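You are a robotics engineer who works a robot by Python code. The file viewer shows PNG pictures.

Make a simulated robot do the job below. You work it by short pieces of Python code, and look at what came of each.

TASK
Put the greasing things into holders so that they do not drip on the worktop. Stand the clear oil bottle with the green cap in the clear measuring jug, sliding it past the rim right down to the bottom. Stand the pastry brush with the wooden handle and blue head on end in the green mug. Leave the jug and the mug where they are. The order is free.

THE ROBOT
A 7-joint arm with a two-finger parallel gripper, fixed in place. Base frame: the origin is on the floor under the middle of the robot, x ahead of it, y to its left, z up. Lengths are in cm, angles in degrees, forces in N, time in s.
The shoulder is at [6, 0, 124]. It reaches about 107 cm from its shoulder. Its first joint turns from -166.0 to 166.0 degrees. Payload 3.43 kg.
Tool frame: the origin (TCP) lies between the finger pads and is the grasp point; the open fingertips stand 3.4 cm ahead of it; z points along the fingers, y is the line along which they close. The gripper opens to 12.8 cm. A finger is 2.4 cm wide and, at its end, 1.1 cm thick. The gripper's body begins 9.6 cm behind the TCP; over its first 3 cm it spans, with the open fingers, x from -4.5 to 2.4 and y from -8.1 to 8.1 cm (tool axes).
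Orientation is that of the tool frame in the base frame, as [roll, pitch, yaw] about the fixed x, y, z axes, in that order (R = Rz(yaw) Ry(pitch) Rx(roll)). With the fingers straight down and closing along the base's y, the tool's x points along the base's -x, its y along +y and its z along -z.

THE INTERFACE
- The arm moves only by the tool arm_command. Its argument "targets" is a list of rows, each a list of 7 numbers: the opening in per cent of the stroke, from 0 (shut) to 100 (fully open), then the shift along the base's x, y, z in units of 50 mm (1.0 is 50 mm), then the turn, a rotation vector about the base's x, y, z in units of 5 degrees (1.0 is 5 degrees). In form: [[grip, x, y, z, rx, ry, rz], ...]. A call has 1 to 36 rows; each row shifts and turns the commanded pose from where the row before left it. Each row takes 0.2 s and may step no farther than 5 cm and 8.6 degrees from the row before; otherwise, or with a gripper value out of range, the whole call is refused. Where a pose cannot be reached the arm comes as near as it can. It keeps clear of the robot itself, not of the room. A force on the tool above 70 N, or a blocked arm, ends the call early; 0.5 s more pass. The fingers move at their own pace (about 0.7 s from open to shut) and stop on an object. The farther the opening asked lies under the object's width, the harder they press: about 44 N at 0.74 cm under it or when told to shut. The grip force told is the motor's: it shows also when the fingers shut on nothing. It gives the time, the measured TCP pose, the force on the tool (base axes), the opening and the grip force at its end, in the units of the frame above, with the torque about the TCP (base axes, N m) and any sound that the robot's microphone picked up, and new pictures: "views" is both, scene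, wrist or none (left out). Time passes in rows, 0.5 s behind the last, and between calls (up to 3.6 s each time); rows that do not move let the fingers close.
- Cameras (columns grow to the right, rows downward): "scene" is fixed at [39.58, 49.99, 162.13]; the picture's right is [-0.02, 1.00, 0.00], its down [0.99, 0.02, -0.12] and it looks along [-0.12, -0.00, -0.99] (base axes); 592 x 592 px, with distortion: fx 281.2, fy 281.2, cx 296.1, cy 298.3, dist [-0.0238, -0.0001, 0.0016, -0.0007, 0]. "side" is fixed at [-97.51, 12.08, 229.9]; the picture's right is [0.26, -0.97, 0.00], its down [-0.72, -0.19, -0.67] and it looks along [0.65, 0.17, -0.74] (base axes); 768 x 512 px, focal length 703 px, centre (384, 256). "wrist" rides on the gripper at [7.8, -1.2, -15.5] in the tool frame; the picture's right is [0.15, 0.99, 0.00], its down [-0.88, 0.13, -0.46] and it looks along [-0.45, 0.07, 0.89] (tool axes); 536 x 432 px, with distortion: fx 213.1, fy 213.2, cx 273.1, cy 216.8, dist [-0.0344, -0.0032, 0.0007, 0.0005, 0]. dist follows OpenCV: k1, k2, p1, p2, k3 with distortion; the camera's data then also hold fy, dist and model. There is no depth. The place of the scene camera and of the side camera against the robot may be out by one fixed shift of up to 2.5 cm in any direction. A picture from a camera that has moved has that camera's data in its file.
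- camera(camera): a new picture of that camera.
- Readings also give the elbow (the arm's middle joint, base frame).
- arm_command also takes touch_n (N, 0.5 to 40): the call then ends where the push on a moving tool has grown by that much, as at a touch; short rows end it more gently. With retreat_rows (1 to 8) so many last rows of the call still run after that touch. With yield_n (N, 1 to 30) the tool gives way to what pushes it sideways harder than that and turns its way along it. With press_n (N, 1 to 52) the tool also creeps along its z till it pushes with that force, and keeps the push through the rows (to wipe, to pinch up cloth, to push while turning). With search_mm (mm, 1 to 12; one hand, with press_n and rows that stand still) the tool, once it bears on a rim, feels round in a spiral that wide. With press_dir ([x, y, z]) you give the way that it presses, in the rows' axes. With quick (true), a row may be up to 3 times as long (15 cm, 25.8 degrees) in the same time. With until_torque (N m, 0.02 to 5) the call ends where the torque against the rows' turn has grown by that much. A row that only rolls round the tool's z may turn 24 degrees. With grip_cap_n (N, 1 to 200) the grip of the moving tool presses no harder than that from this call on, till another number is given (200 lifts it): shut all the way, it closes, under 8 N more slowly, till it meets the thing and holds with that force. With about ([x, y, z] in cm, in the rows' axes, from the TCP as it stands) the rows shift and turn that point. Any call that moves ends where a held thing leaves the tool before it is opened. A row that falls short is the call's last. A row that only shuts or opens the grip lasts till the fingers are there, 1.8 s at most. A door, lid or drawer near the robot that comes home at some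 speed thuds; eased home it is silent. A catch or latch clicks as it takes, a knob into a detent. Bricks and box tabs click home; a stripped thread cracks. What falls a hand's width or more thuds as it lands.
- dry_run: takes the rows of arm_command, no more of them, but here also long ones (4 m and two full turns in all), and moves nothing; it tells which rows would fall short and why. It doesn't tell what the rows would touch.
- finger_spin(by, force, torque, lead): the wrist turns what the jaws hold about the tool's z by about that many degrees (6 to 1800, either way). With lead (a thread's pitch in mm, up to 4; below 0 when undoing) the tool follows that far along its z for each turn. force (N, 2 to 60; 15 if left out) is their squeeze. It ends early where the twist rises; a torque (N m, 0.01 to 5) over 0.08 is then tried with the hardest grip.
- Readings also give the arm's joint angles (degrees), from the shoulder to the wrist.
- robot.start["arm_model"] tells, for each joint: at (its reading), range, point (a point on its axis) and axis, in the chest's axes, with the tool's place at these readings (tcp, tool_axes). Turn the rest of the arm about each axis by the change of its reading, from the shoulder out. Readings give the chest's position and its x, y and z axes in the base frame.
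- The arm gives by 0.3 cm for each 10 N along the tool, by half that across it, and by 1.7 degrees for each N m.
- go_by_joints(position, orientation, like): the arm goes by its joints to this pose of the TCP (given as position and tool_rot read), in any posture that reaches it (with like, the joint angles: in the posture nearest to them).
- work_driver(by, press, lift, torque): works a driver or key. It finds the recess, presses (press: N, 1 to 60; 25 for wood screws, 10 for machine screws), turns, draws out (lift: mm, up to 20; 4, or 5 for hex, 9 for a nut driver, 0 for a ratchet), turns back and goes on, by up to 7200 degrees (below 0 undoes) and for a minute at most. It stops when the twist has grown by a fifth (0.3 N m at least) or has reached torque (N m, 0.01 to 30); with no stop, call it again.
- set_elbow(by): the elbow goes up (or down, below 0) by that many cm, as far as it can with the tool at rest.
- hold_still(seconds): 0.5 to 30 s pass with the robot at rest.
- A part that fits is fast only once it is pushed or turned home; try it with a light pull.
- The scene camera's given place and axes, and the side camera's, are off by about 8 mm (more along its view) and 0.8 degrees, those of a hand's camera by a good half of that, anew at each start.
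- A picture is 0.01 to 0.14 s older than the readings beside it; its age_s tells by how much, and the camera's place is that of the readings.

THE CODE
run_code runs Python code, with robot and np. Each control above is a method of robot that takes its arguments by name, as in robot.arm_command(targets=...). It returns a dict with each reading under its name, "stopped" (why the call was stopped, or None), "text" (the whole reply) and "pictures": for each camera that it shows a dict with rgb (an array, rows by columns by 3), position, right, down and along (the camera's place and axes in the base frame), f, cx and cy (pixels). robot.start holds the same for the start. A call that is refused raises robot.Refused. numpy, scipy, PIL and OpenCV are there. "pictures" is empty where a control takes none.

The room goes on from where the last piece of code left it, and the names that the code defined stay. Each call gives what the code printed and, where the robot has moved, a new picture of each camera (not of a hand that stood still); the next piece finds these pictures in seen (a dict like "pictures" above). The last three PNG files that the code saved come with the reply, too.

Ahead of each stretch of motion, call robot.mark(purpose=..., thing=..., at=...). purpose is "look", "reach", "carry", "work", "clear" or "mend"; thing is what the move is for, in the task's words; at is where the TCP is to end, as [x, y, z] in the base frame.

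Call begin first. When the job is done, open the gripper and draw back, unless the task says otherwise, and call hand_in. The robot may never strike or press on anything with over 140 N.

Request:
begin()

```text
The code runs in /workdir/runs/start0.
time: 0.0
position: [13.69, 48.0, 122.23]
tool_rot: [179.9, 0.0, -179.9]
wrist_force: [0.4, 0.4, -0.7]
moment: [0.01, 0.0, -0.01]
gripper_width: 12.82
grip_force: 0.0
joint angles: [-26.6, 107.9, -71.1, 109.7, -66.4, 100.8, -38.4]
elbow: [40.91, 21.66, 138.6]
chest position: [5.98, 0.06, 123.94]
chest axes: [[1.0, -0.0002, 0.0001], [0.0002, 1.0, -0.0001], [-0.0001, 0.0001, 1.0]]
at 0 s; pictures: scene, wrist, side
```

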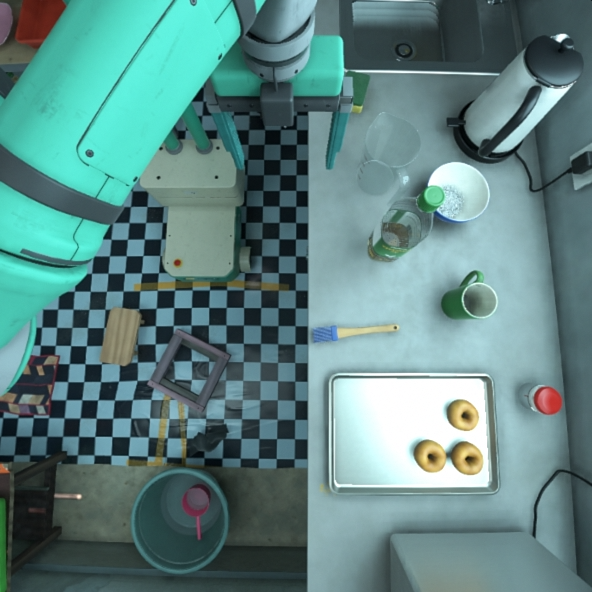

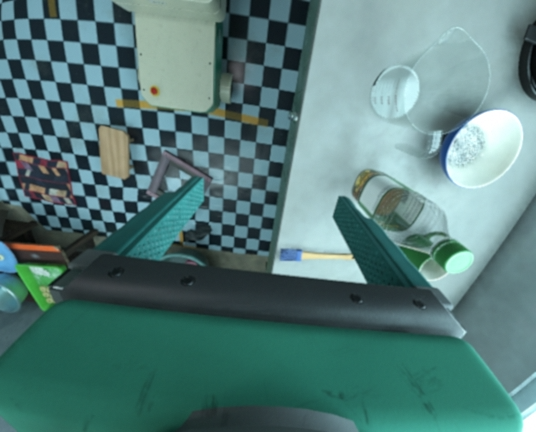

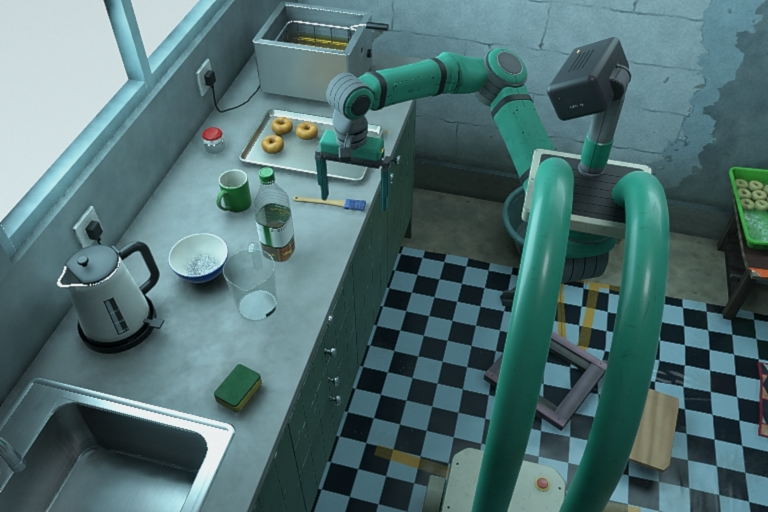

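```python
import cv2, json
from PIL import Image
S=robot.start
print(S.keys())
print(S['arm_model'])
P0=S['pictures']
for k,v in P0.items():
    print(k,{a:b for a,b in v.items() if a!='rgb'})
def crop(p,box,s,name,grid=True):
    im=p['rgb'] if isinstance(p,dict) else p
    x0,y0,x1,y1=box
    c=cv2.resize(np.ascontiguousarray(im[y0:y1,x0:x1]),None,fx=s,fy=s,interpolation=cv2.INTER_CUBIC)
    if grid:
        st=10 if s>=6 else 20
        for x in range((x0//st+1)*st,x1,st):
            X=int((x-x0+0.5)*s); cv2.line(c,(X,0),(X,8),(255,255,0),1); cv2.putText(c,str(x),(X-12,20),0,0.4,(255,255,0),1)
        for y in range((y0//st+1)*st,y1,st):
            Y=int((y-y0+0.5)*s); cv2.line(c,(0,Y),(8,Y),(255,255,0),1); cv2.putText(c,str(y),(10,Y+4),0,0.4,(255,255,0),1)
    Image.fromarray(c).save(name)
crop(P0['scene'],(340,100,510,280),6,'a.png')
crop(P0['side'],(190,155,380,330),6,'b.png')
crop(P0['wrist'],(330,10,536,290),4,'c.png')
```

```text
dict_keys(['stopped', 'text', 'time', 'position', 'tool_rot', 'wrist_force', 'moment', 'gripper_width', 'grip_force', 'joint angles', 'elbow', 'chest position', 'chest axes', 'pictures', 'arm_model'])
{'at': [-26.63, 107.86, -71.06, 109.69, -66.45, 100.79, -38.41], 'range': [[-164.0, 164.0], [-84.0, 124.0], [-147.0, 147.0], [2.0, 147.0], [-164.0, 164.0], [-115.0, 115.0], [-172.0, 172.0]], 'point': [[0.01, -0.01, 10.02], [0.01, -0.01, 0.02], [11.1, 5.55, 4.01], [34.91, 21.78, 14.6], [27.96, 32.03, 18.5], [7.8, 48.02, 23.42], [7.8, 48.03, 16.42]], 'axis': [[-0.0001, 0.0001, -1.0], [0.4482, -0.8939, -0.0001], [0.8508, 0.4266, 0.3067], [-0.1138, -0.4202, 0.9003], [-0.7696, 0.6103, 0.1876], [-0.6214, -0.7835, -0.0004], [0.0, 0.0005, -1.0]], 'slides': [False, False, False, False, False, False, False], 'tcp': [7.8, 48.04, -1.68], 'tool_axes':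 [[-1.0, 0.0002, 0.0], [0.0002, 1.0, 0.0005], [0.0, 0.0005, -1.0]]}
scene {'position': array([ 39.58,  49.99, 162.13]), 'right': array([-0.0173,  0.9999,  0.    ]), 'down': array([ 0.9927,  0.0172, -0.1197]), 'along': array([-0.1197, -0.0021, -0.9928]), 'f': 281.2, 'cx': 296.1, 'cy': 298.3, 'fy': 281.2, 'dist': array([-0.0238, -0.0001,  0.0016, -0.0007,  0.    ]), 'model': 'radial', 'age_s': 0.045}
wrist {'position': array([  6.04,  46.94, 137.83]), 'right': array([-0.1484,  0.9889,  0.001 ]), 'down': array([0.8811, 0.1318, 0.4542]), 'along': array([ 0.449 ,  0.0684, -0.8909]), 'f': 213.1, 'cx': 273.1, 'cy': 216.8, 'fy': 213.2, 'dist': array([-0.0344, -0.0032,  0.0007,  0.0005,  0.    ]), 'model': 'radial', 'age_s': 0.025}
side {'position': array([-97.51,  12.08, 229.9 ]), 'right': array([ 0.2574, -0.9663,  0.    ]), 'down': array([-0.7158, -0.1907, -0.6718]), 'along': array([ 0.6491,  0.1729, -0.7408]), 'f': 703.4, 'cx': 384.0, 'cy': 256.0, 'age_s': 0.037}
at 0 s; pictures: a.png, b.png, c.png
```

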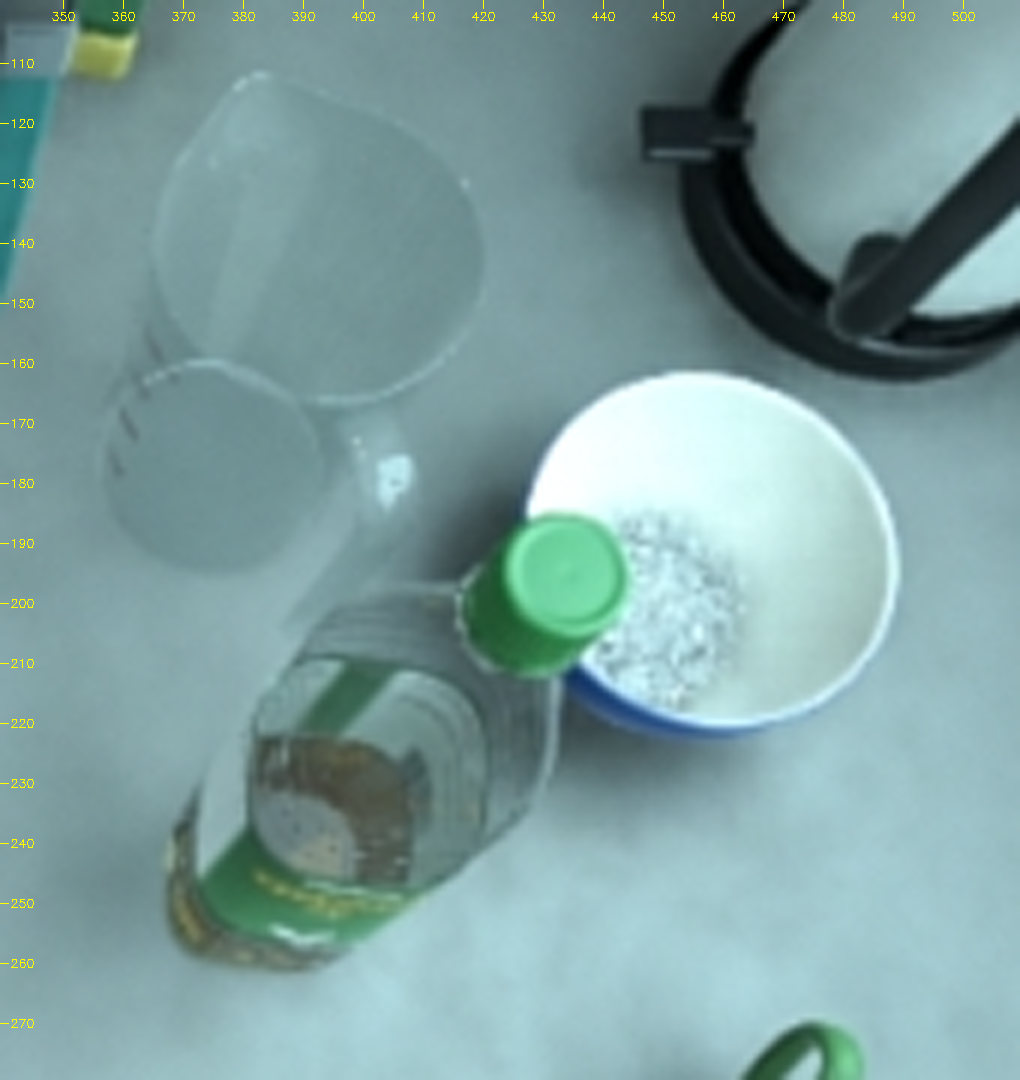

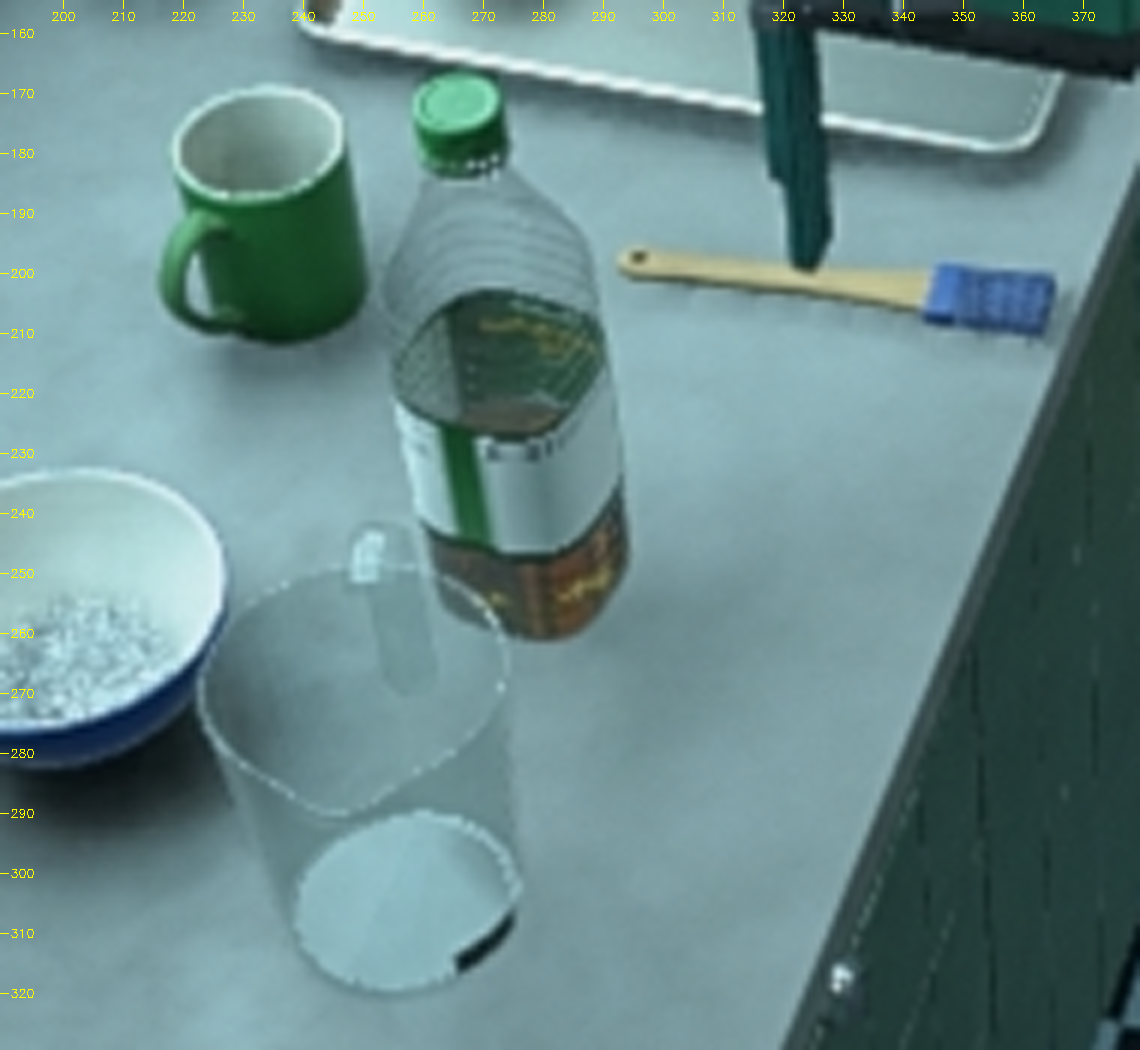

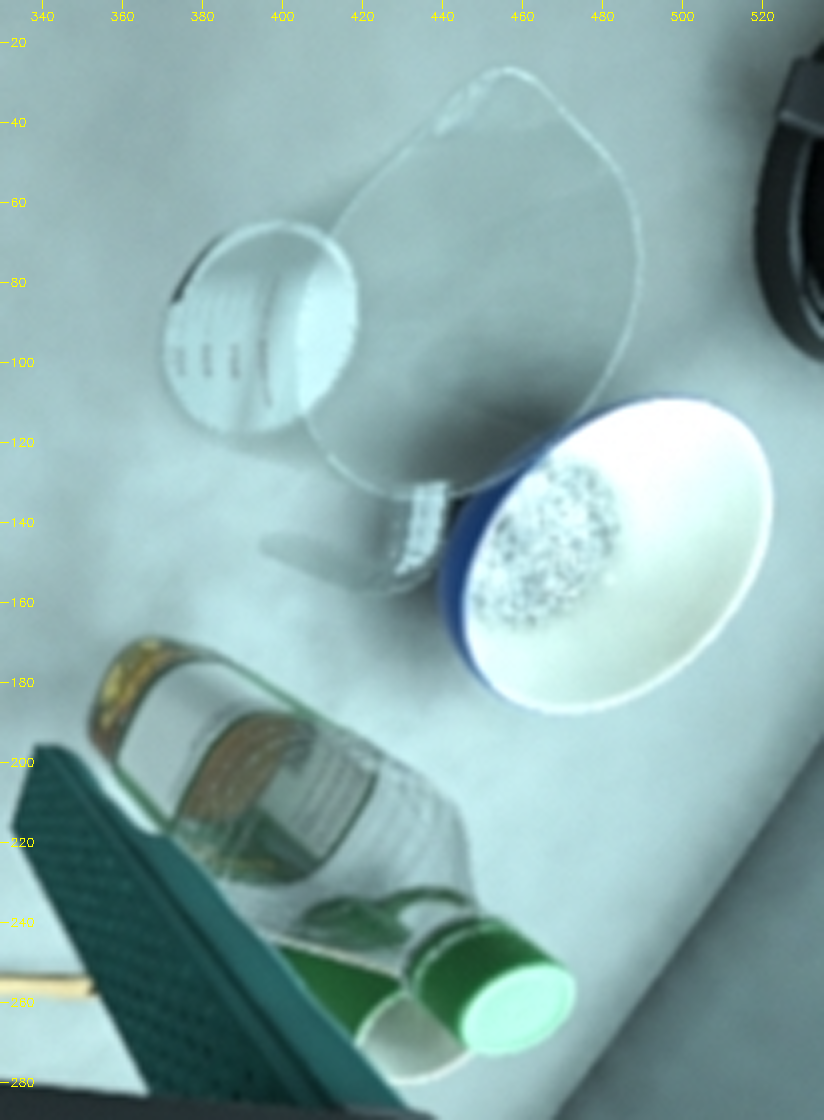

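```python
crop(P0['scene'],(300,260,510,390),6,'a.png')
crop(P0['wrist'],(260,185,380,285),9,'b.png')
crop(P0['side'],(280,130,410,225),9,'c.png')
```

```text
at 0 s; pictures: a.png, b.png, c.png
```

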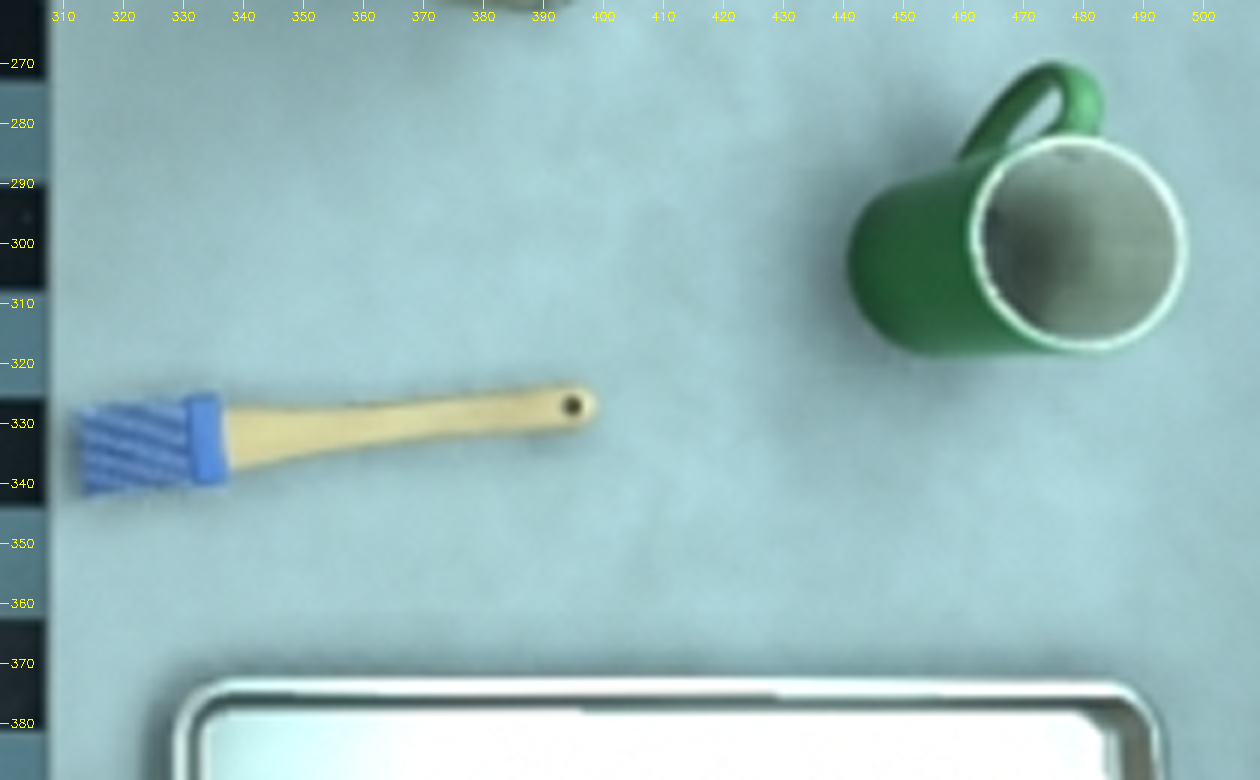

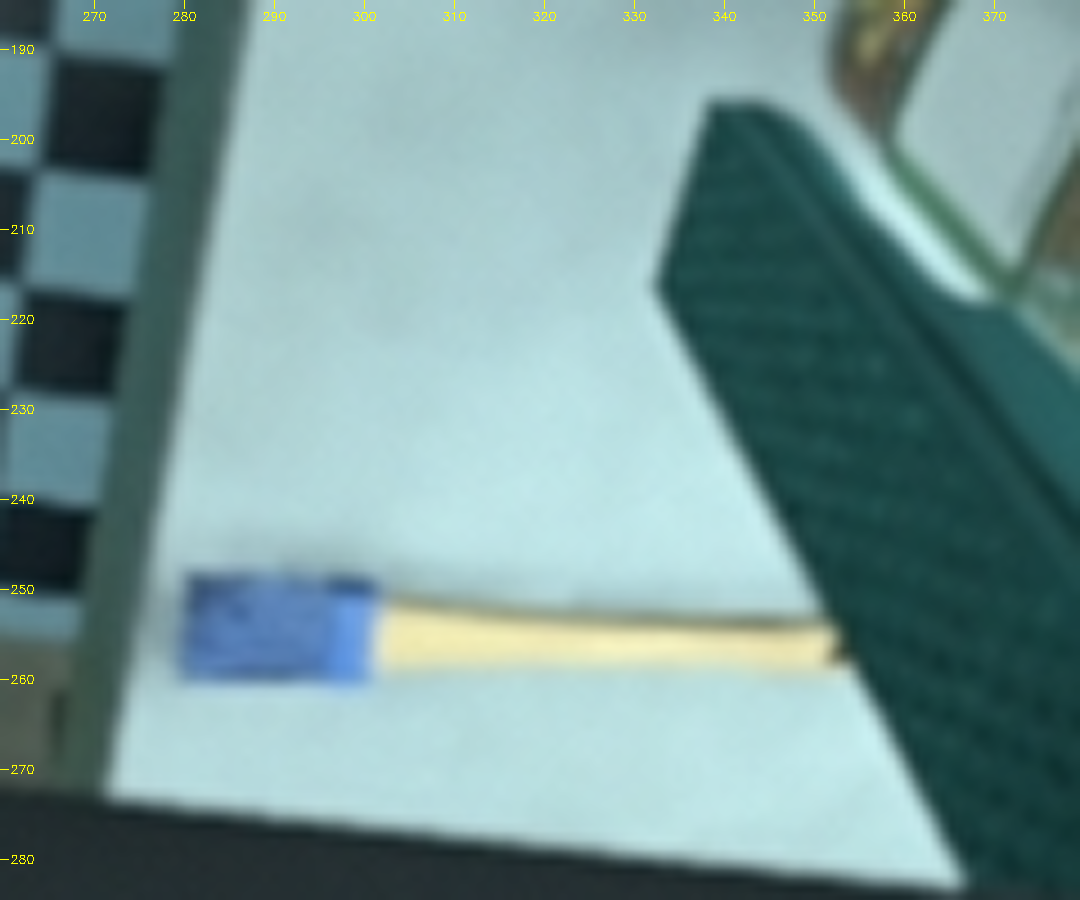

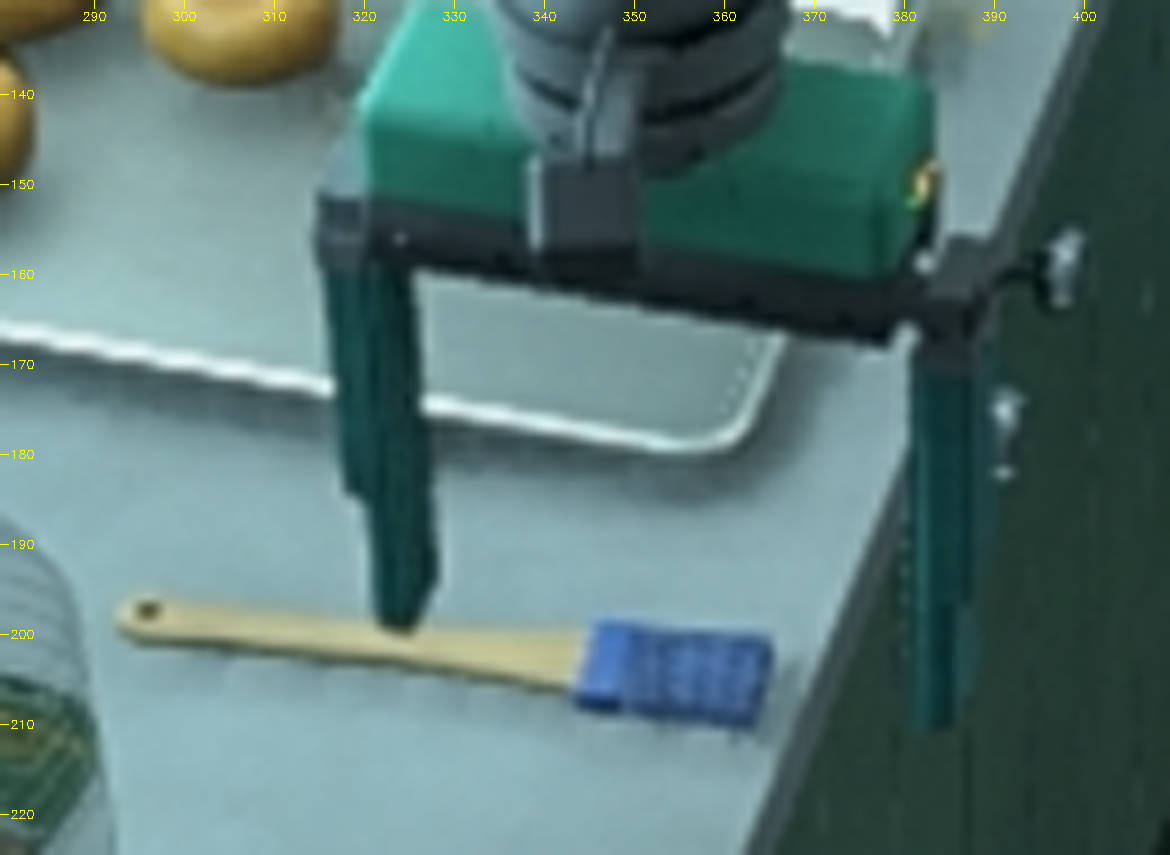

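```python
from scipy.spatial.transform import Rotation as Rot
from scipy.optimize import least_squares
np.set_printoptions(precision=2,suppress=True,linewidth=160)
def Kd(p):
    K=np.array([[p['f'],0,p['cx']],[0,p.get('fy',p['f']),p['cy']],[0,0,1.]])
    return K,np.array(p.get('dist',np.zeros(5)),float)
def Rc(p):
    M=np.array([p['right'],p['down'],p['along']],float)
    u,_,vt=np.linalg.svd(M); return u@vt
def proj(p,X):
    X=np.atleast_2d(np.array(X,float)); K,d=Kd(p)
    c=(X-p['position'])@Rc(p).T
    x=c[:,0]/c[:,2]; y=c[:,1]/c[:,2]; r2=x*x+y*y
    g=1+d[0]*r2+d[1]*r2**2+d[4]*r2**3
    xd=x*g+2*d[2]*x*y+d[3]*(r2+2*x*x); yd=y*g+d[2]*(r2+2*y*y)+2*d[3]*x*y
    return np.c_[K[0,0]*xd+K[0,2],K[1,1]*yd+K[1,2]]
def rays(p,uv):
    K,d=Kd(p); uv=np.array(uv,float).reshape(-1,1,2)
    n=cv2.undistortPointsIter(uv,K,d,None,None,(3,40,1e-9)).reshape(-1,2)
    v=np.c_[n,np.ones(len(n))]@Rc(p); return v/np.linalg.norm(v,axis=1)[:,None]
def onz(p,uv,z):
    v=rays(p,uv); return p['position']+v*((z-p['position'][2])/v[:,2])[:,None]
def tri(obs):
    A=np.zeros((3,3));b=np.zeros(3)
    for p,uv in obs:
        v=rays(p,uv)[0];M=np.eye(3)-np.outer(v,v);A+=M;b+=M@p['position']
    X=np.linalg.solve(A,b); return X,[proj(p,X)[0]-uv for p,uv in obs]
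F={'cap':dict(scene=(434,195.2),side=(265.8,171.3),wrist=(459,261.5)),
'spout':dict(scene=(382.5,111.8),side=(245,290),wrist=(457,26.8)),
'jugbase':dict(scene=(375,177.3),side=(257.2,304.7),wrist=(394.5,91.8)),
'hole':dict(scene=(394.8,327.2),side=(295.9,197.3),wrist=(352.6,256.9)),
'ferr':dict(scene=(336.5,332.3),side=(344.6,202.8),wrist=(301,255.5)),
'tip':dict(scene=(313,334.8),side=(364.3,204.5),wrist=(279.7,255)),
'mug':dict(scene=(479.3,300),side=(232.7,178.3))}
for k,o in F.items():
    print(k,*tri([(P0[c],uv) for c,uv in o.items()]))
    if 'wrist' in o:
        print('   ',[tri([(P0[c],o[c]) for c in cs])[0] for cs in (('scene','side'),('scene','wrist'),('side','wrist'))])
def Rt(r): return Rot.from_euler('xyz',r['tool_rot'],degrees=True).as_matrix()
def overlay(p,box,s,name,curves=(),pts=()):
    crop(p,box,s,name); c=np.array(Image.open(name))
    for X in curves:
        q=(proj(p,X)-box[:2]+0.5)*s
        cv2.polylines(c,[np.round(q).astype(np.int32)],False,(255,0,0),1,cv2.LINE_AA)
    for X in pts:
        for q in (proj(p,X)-box[:2]+0.5)*s: cv2.circle(c,tuple(np.round(q).astype(int).tolist()),2,(255,0,255),-1)
    Image.fromarray(c).save(name)
def fingers(r):
    w=r['gripper_width']/2;out=[]
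    for sg in (1,-1):
        L=np.array([[1.2,sg*w,3.4],[-1.2,sg*w,3.4],[-1.2,sg*(w+1.1),3.4],[1.2,sg*(w+1.1),3.4],[1.2,sg*w,3.4],[1.2,sg*w,-9.6],[-1.2,sg*w,-9.6],[-1.2,sg*w,3.4]])
        out.append(np.array(r['position'])+L@Rt(r).T)
    return out
overlay(P0['scene'],(195,70,375,190),6,'a.png',fingers(S))
overlay(P0['wrist'],(150,160,400,280),5,'b.png',fingers(S))
overlay(P0['side'],(280,130,410,225),9,'c.png',fingers(S))
```

```text
cap [ 17.86  71.41 119.48] [array([-2.89,  3.57]), array([1.76, 1.59]), array([11.85,  2.25])]
    [array([ 17.57,  71.62, 120.15]), array([ 17.79,  71.15, 119.34]), array([ 19.38,  72.57, 117.78])]
spout [ -7.61  68.01 106.72] [array([-0.47,  4.45]), array([2.52, 0.14]), array([10.14, -8.3 ])]
    [array([ -8.22,  68.1 , 107.36]), array([ -6.43,  66.88, 108.41]), array([ -7.08,  68.57, 105.46])]
jugbase [-1.   69.87 92.56] [array([-1.26,  1.75]), array([1.75, 0.36]), array([ 5.28, -1.96])]
    [array([-1.29, 70.13, 92.95]), array([-0.72, 69.39, 93.19]), array([-0.64, 70.05, 91.72])]
hole [38.03 74.01 92.32] [array([-1.69,  0.36]), array([0.62, 1.14]), array([2.51, 1.33])]
    [array([37.96, 74.18, 92.83]), array([38.08, 74.1 , 91.74]), array([38.41, 74.02, 91.86])]
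ferr [39.39 59.82 92.5 ] [array([-0.43, -0.18]), array([0.87, 0.86]), array([1.39, 1.03])]
    [array([39.41, 59.98, 92.76]), array([39.47, 59.77, 91.98]), array([37.2 , 58.98, 95.03])]
tip [40.03 54.15 92.61] [array([ 0.03, -0.43]), array([1.08, 0.93]), array([1.14, 1.2 ])]
    [array([40.09, 54.3 , 92.87]), array([40.16, 54.04, 91.97]), array([37.14, 53.42, 95.89])]
mug [ 31.95  89.6  101.79] [array([-1.35,  0.  ]), array([-0.78, -0.54])]
at 0 s; pictures: a.png, b.png, c.png
```

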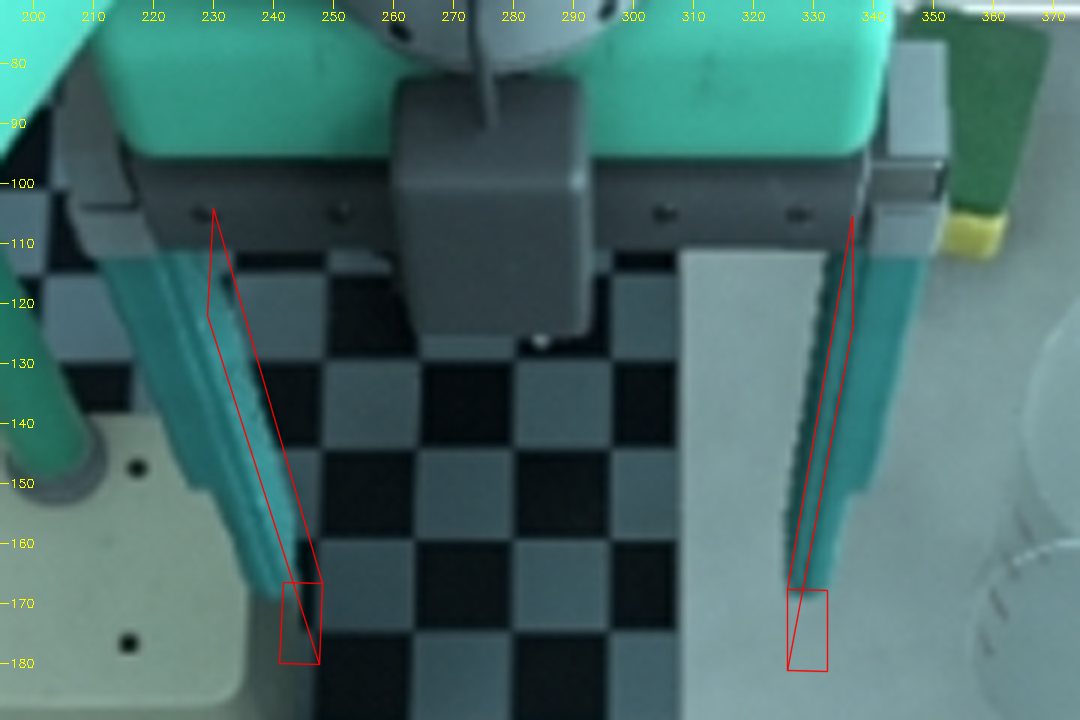

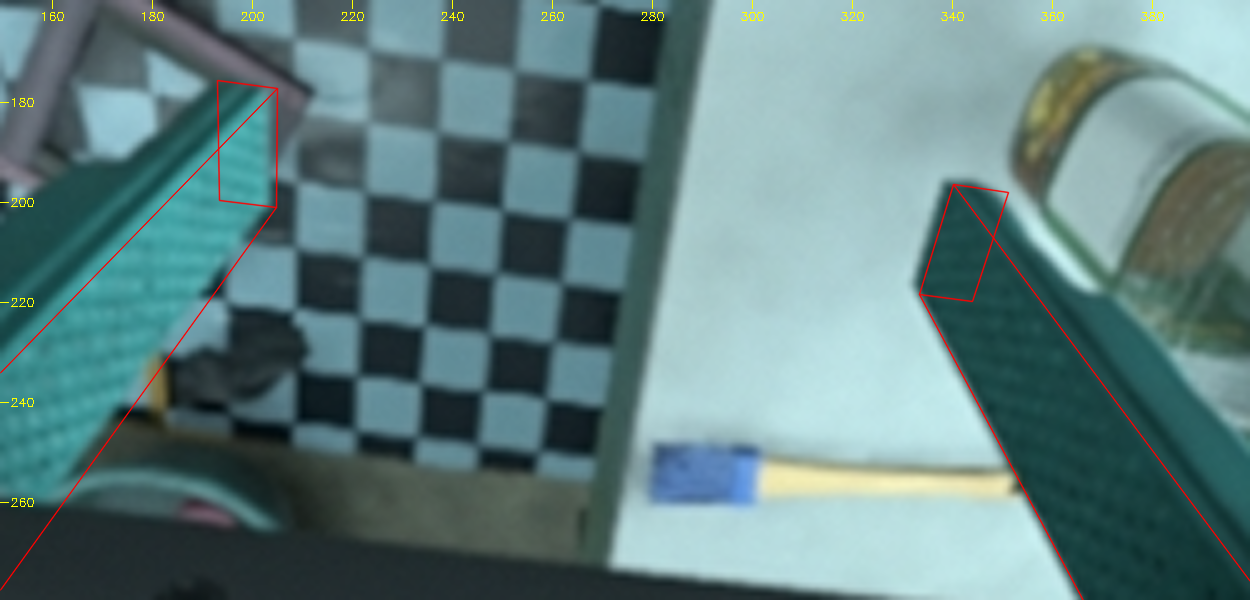

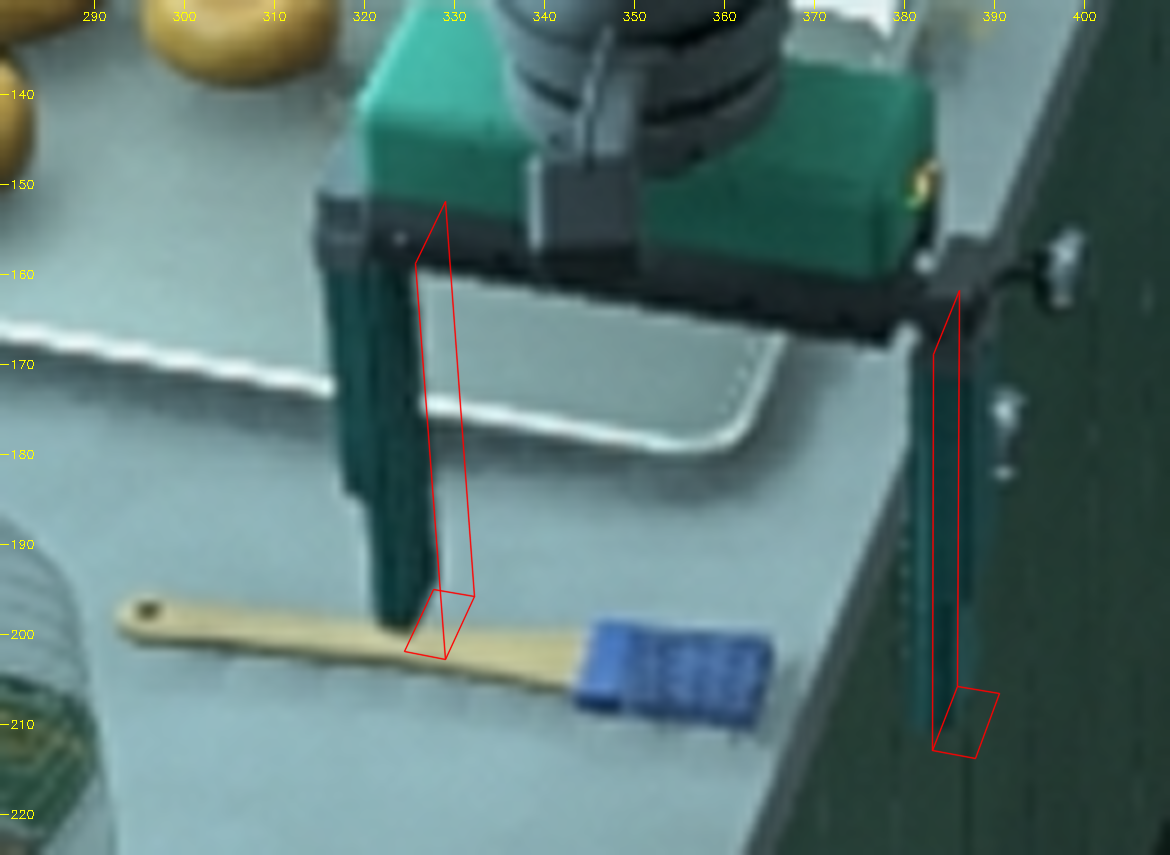

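```python
crop(P0['scene'],(90,130,300,430),4,'a.png')
crop(P0['wrist'],(80,0,320,210),5,'b.png')
crop(P0['side'],(420,320,700,512),4,'c.png')
```

```text
at 0 s; pictures: a.png, b.png, c.png
```

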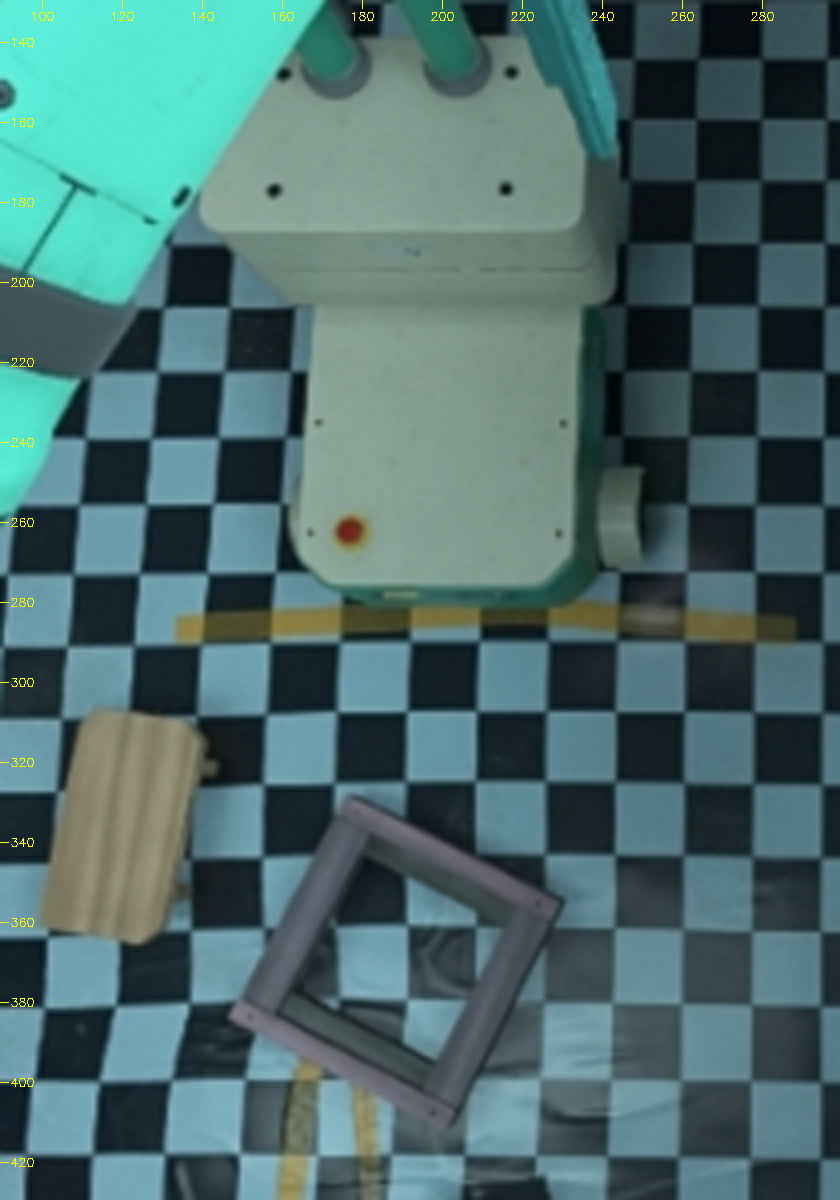

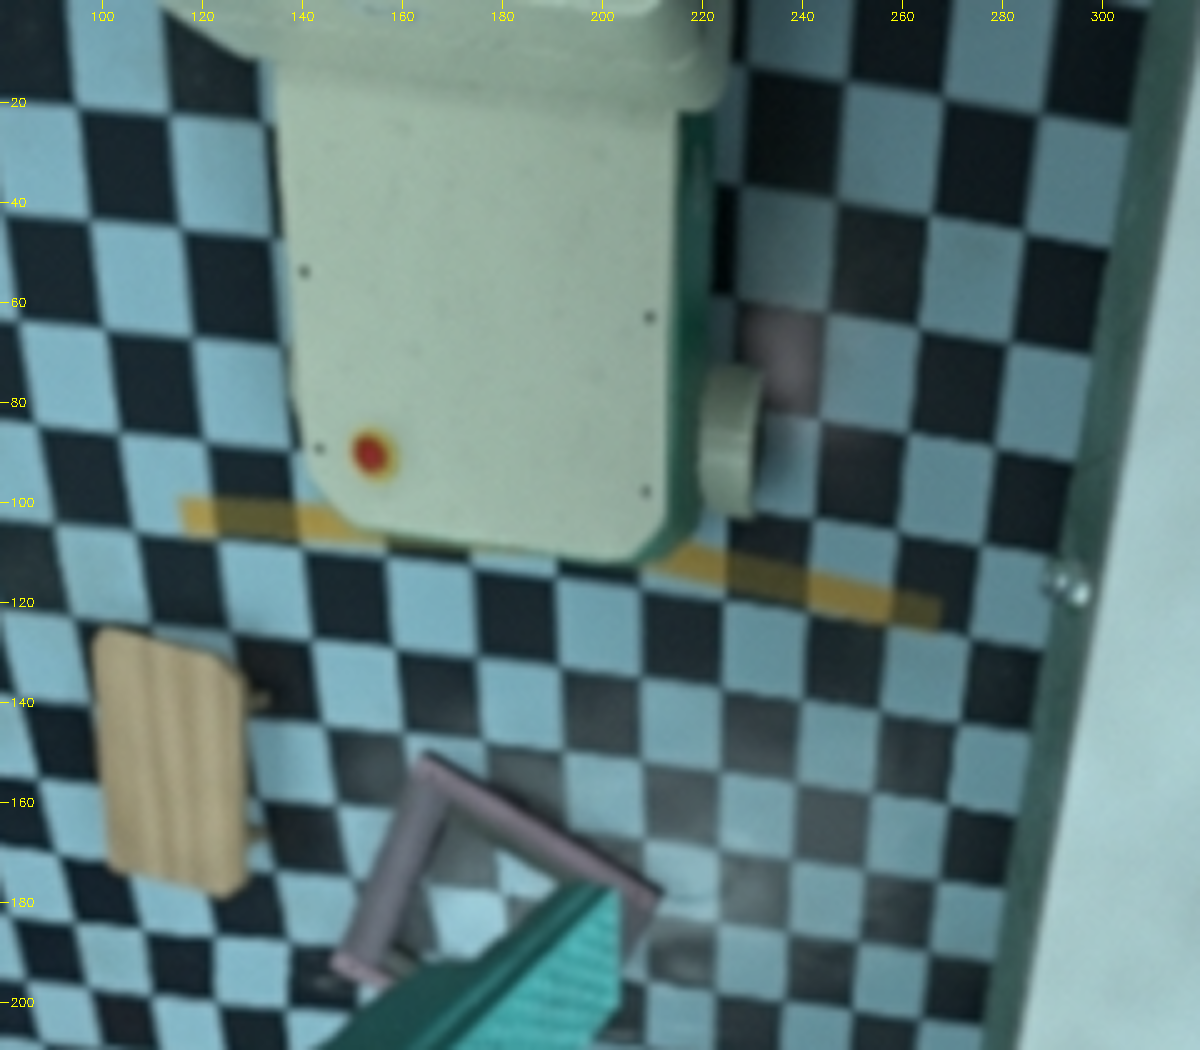

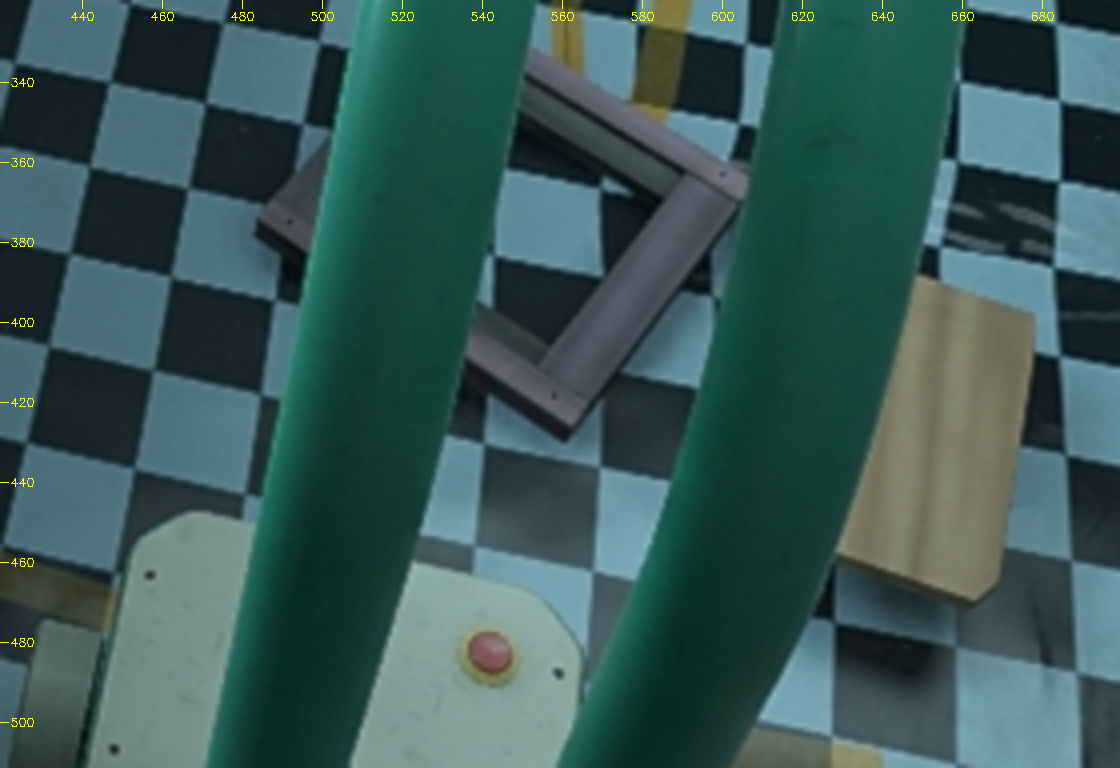

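```python
crop(P0['scene'],(320,360,580,510),5,'a.png')
crop(P0['side'],(190,100,330,175),8,'b.png')
crop(P0['side'],(50,230,280,420),5,'c.png')
```

```text
at 0 s; pictures: a.png, b.png, c.png
```

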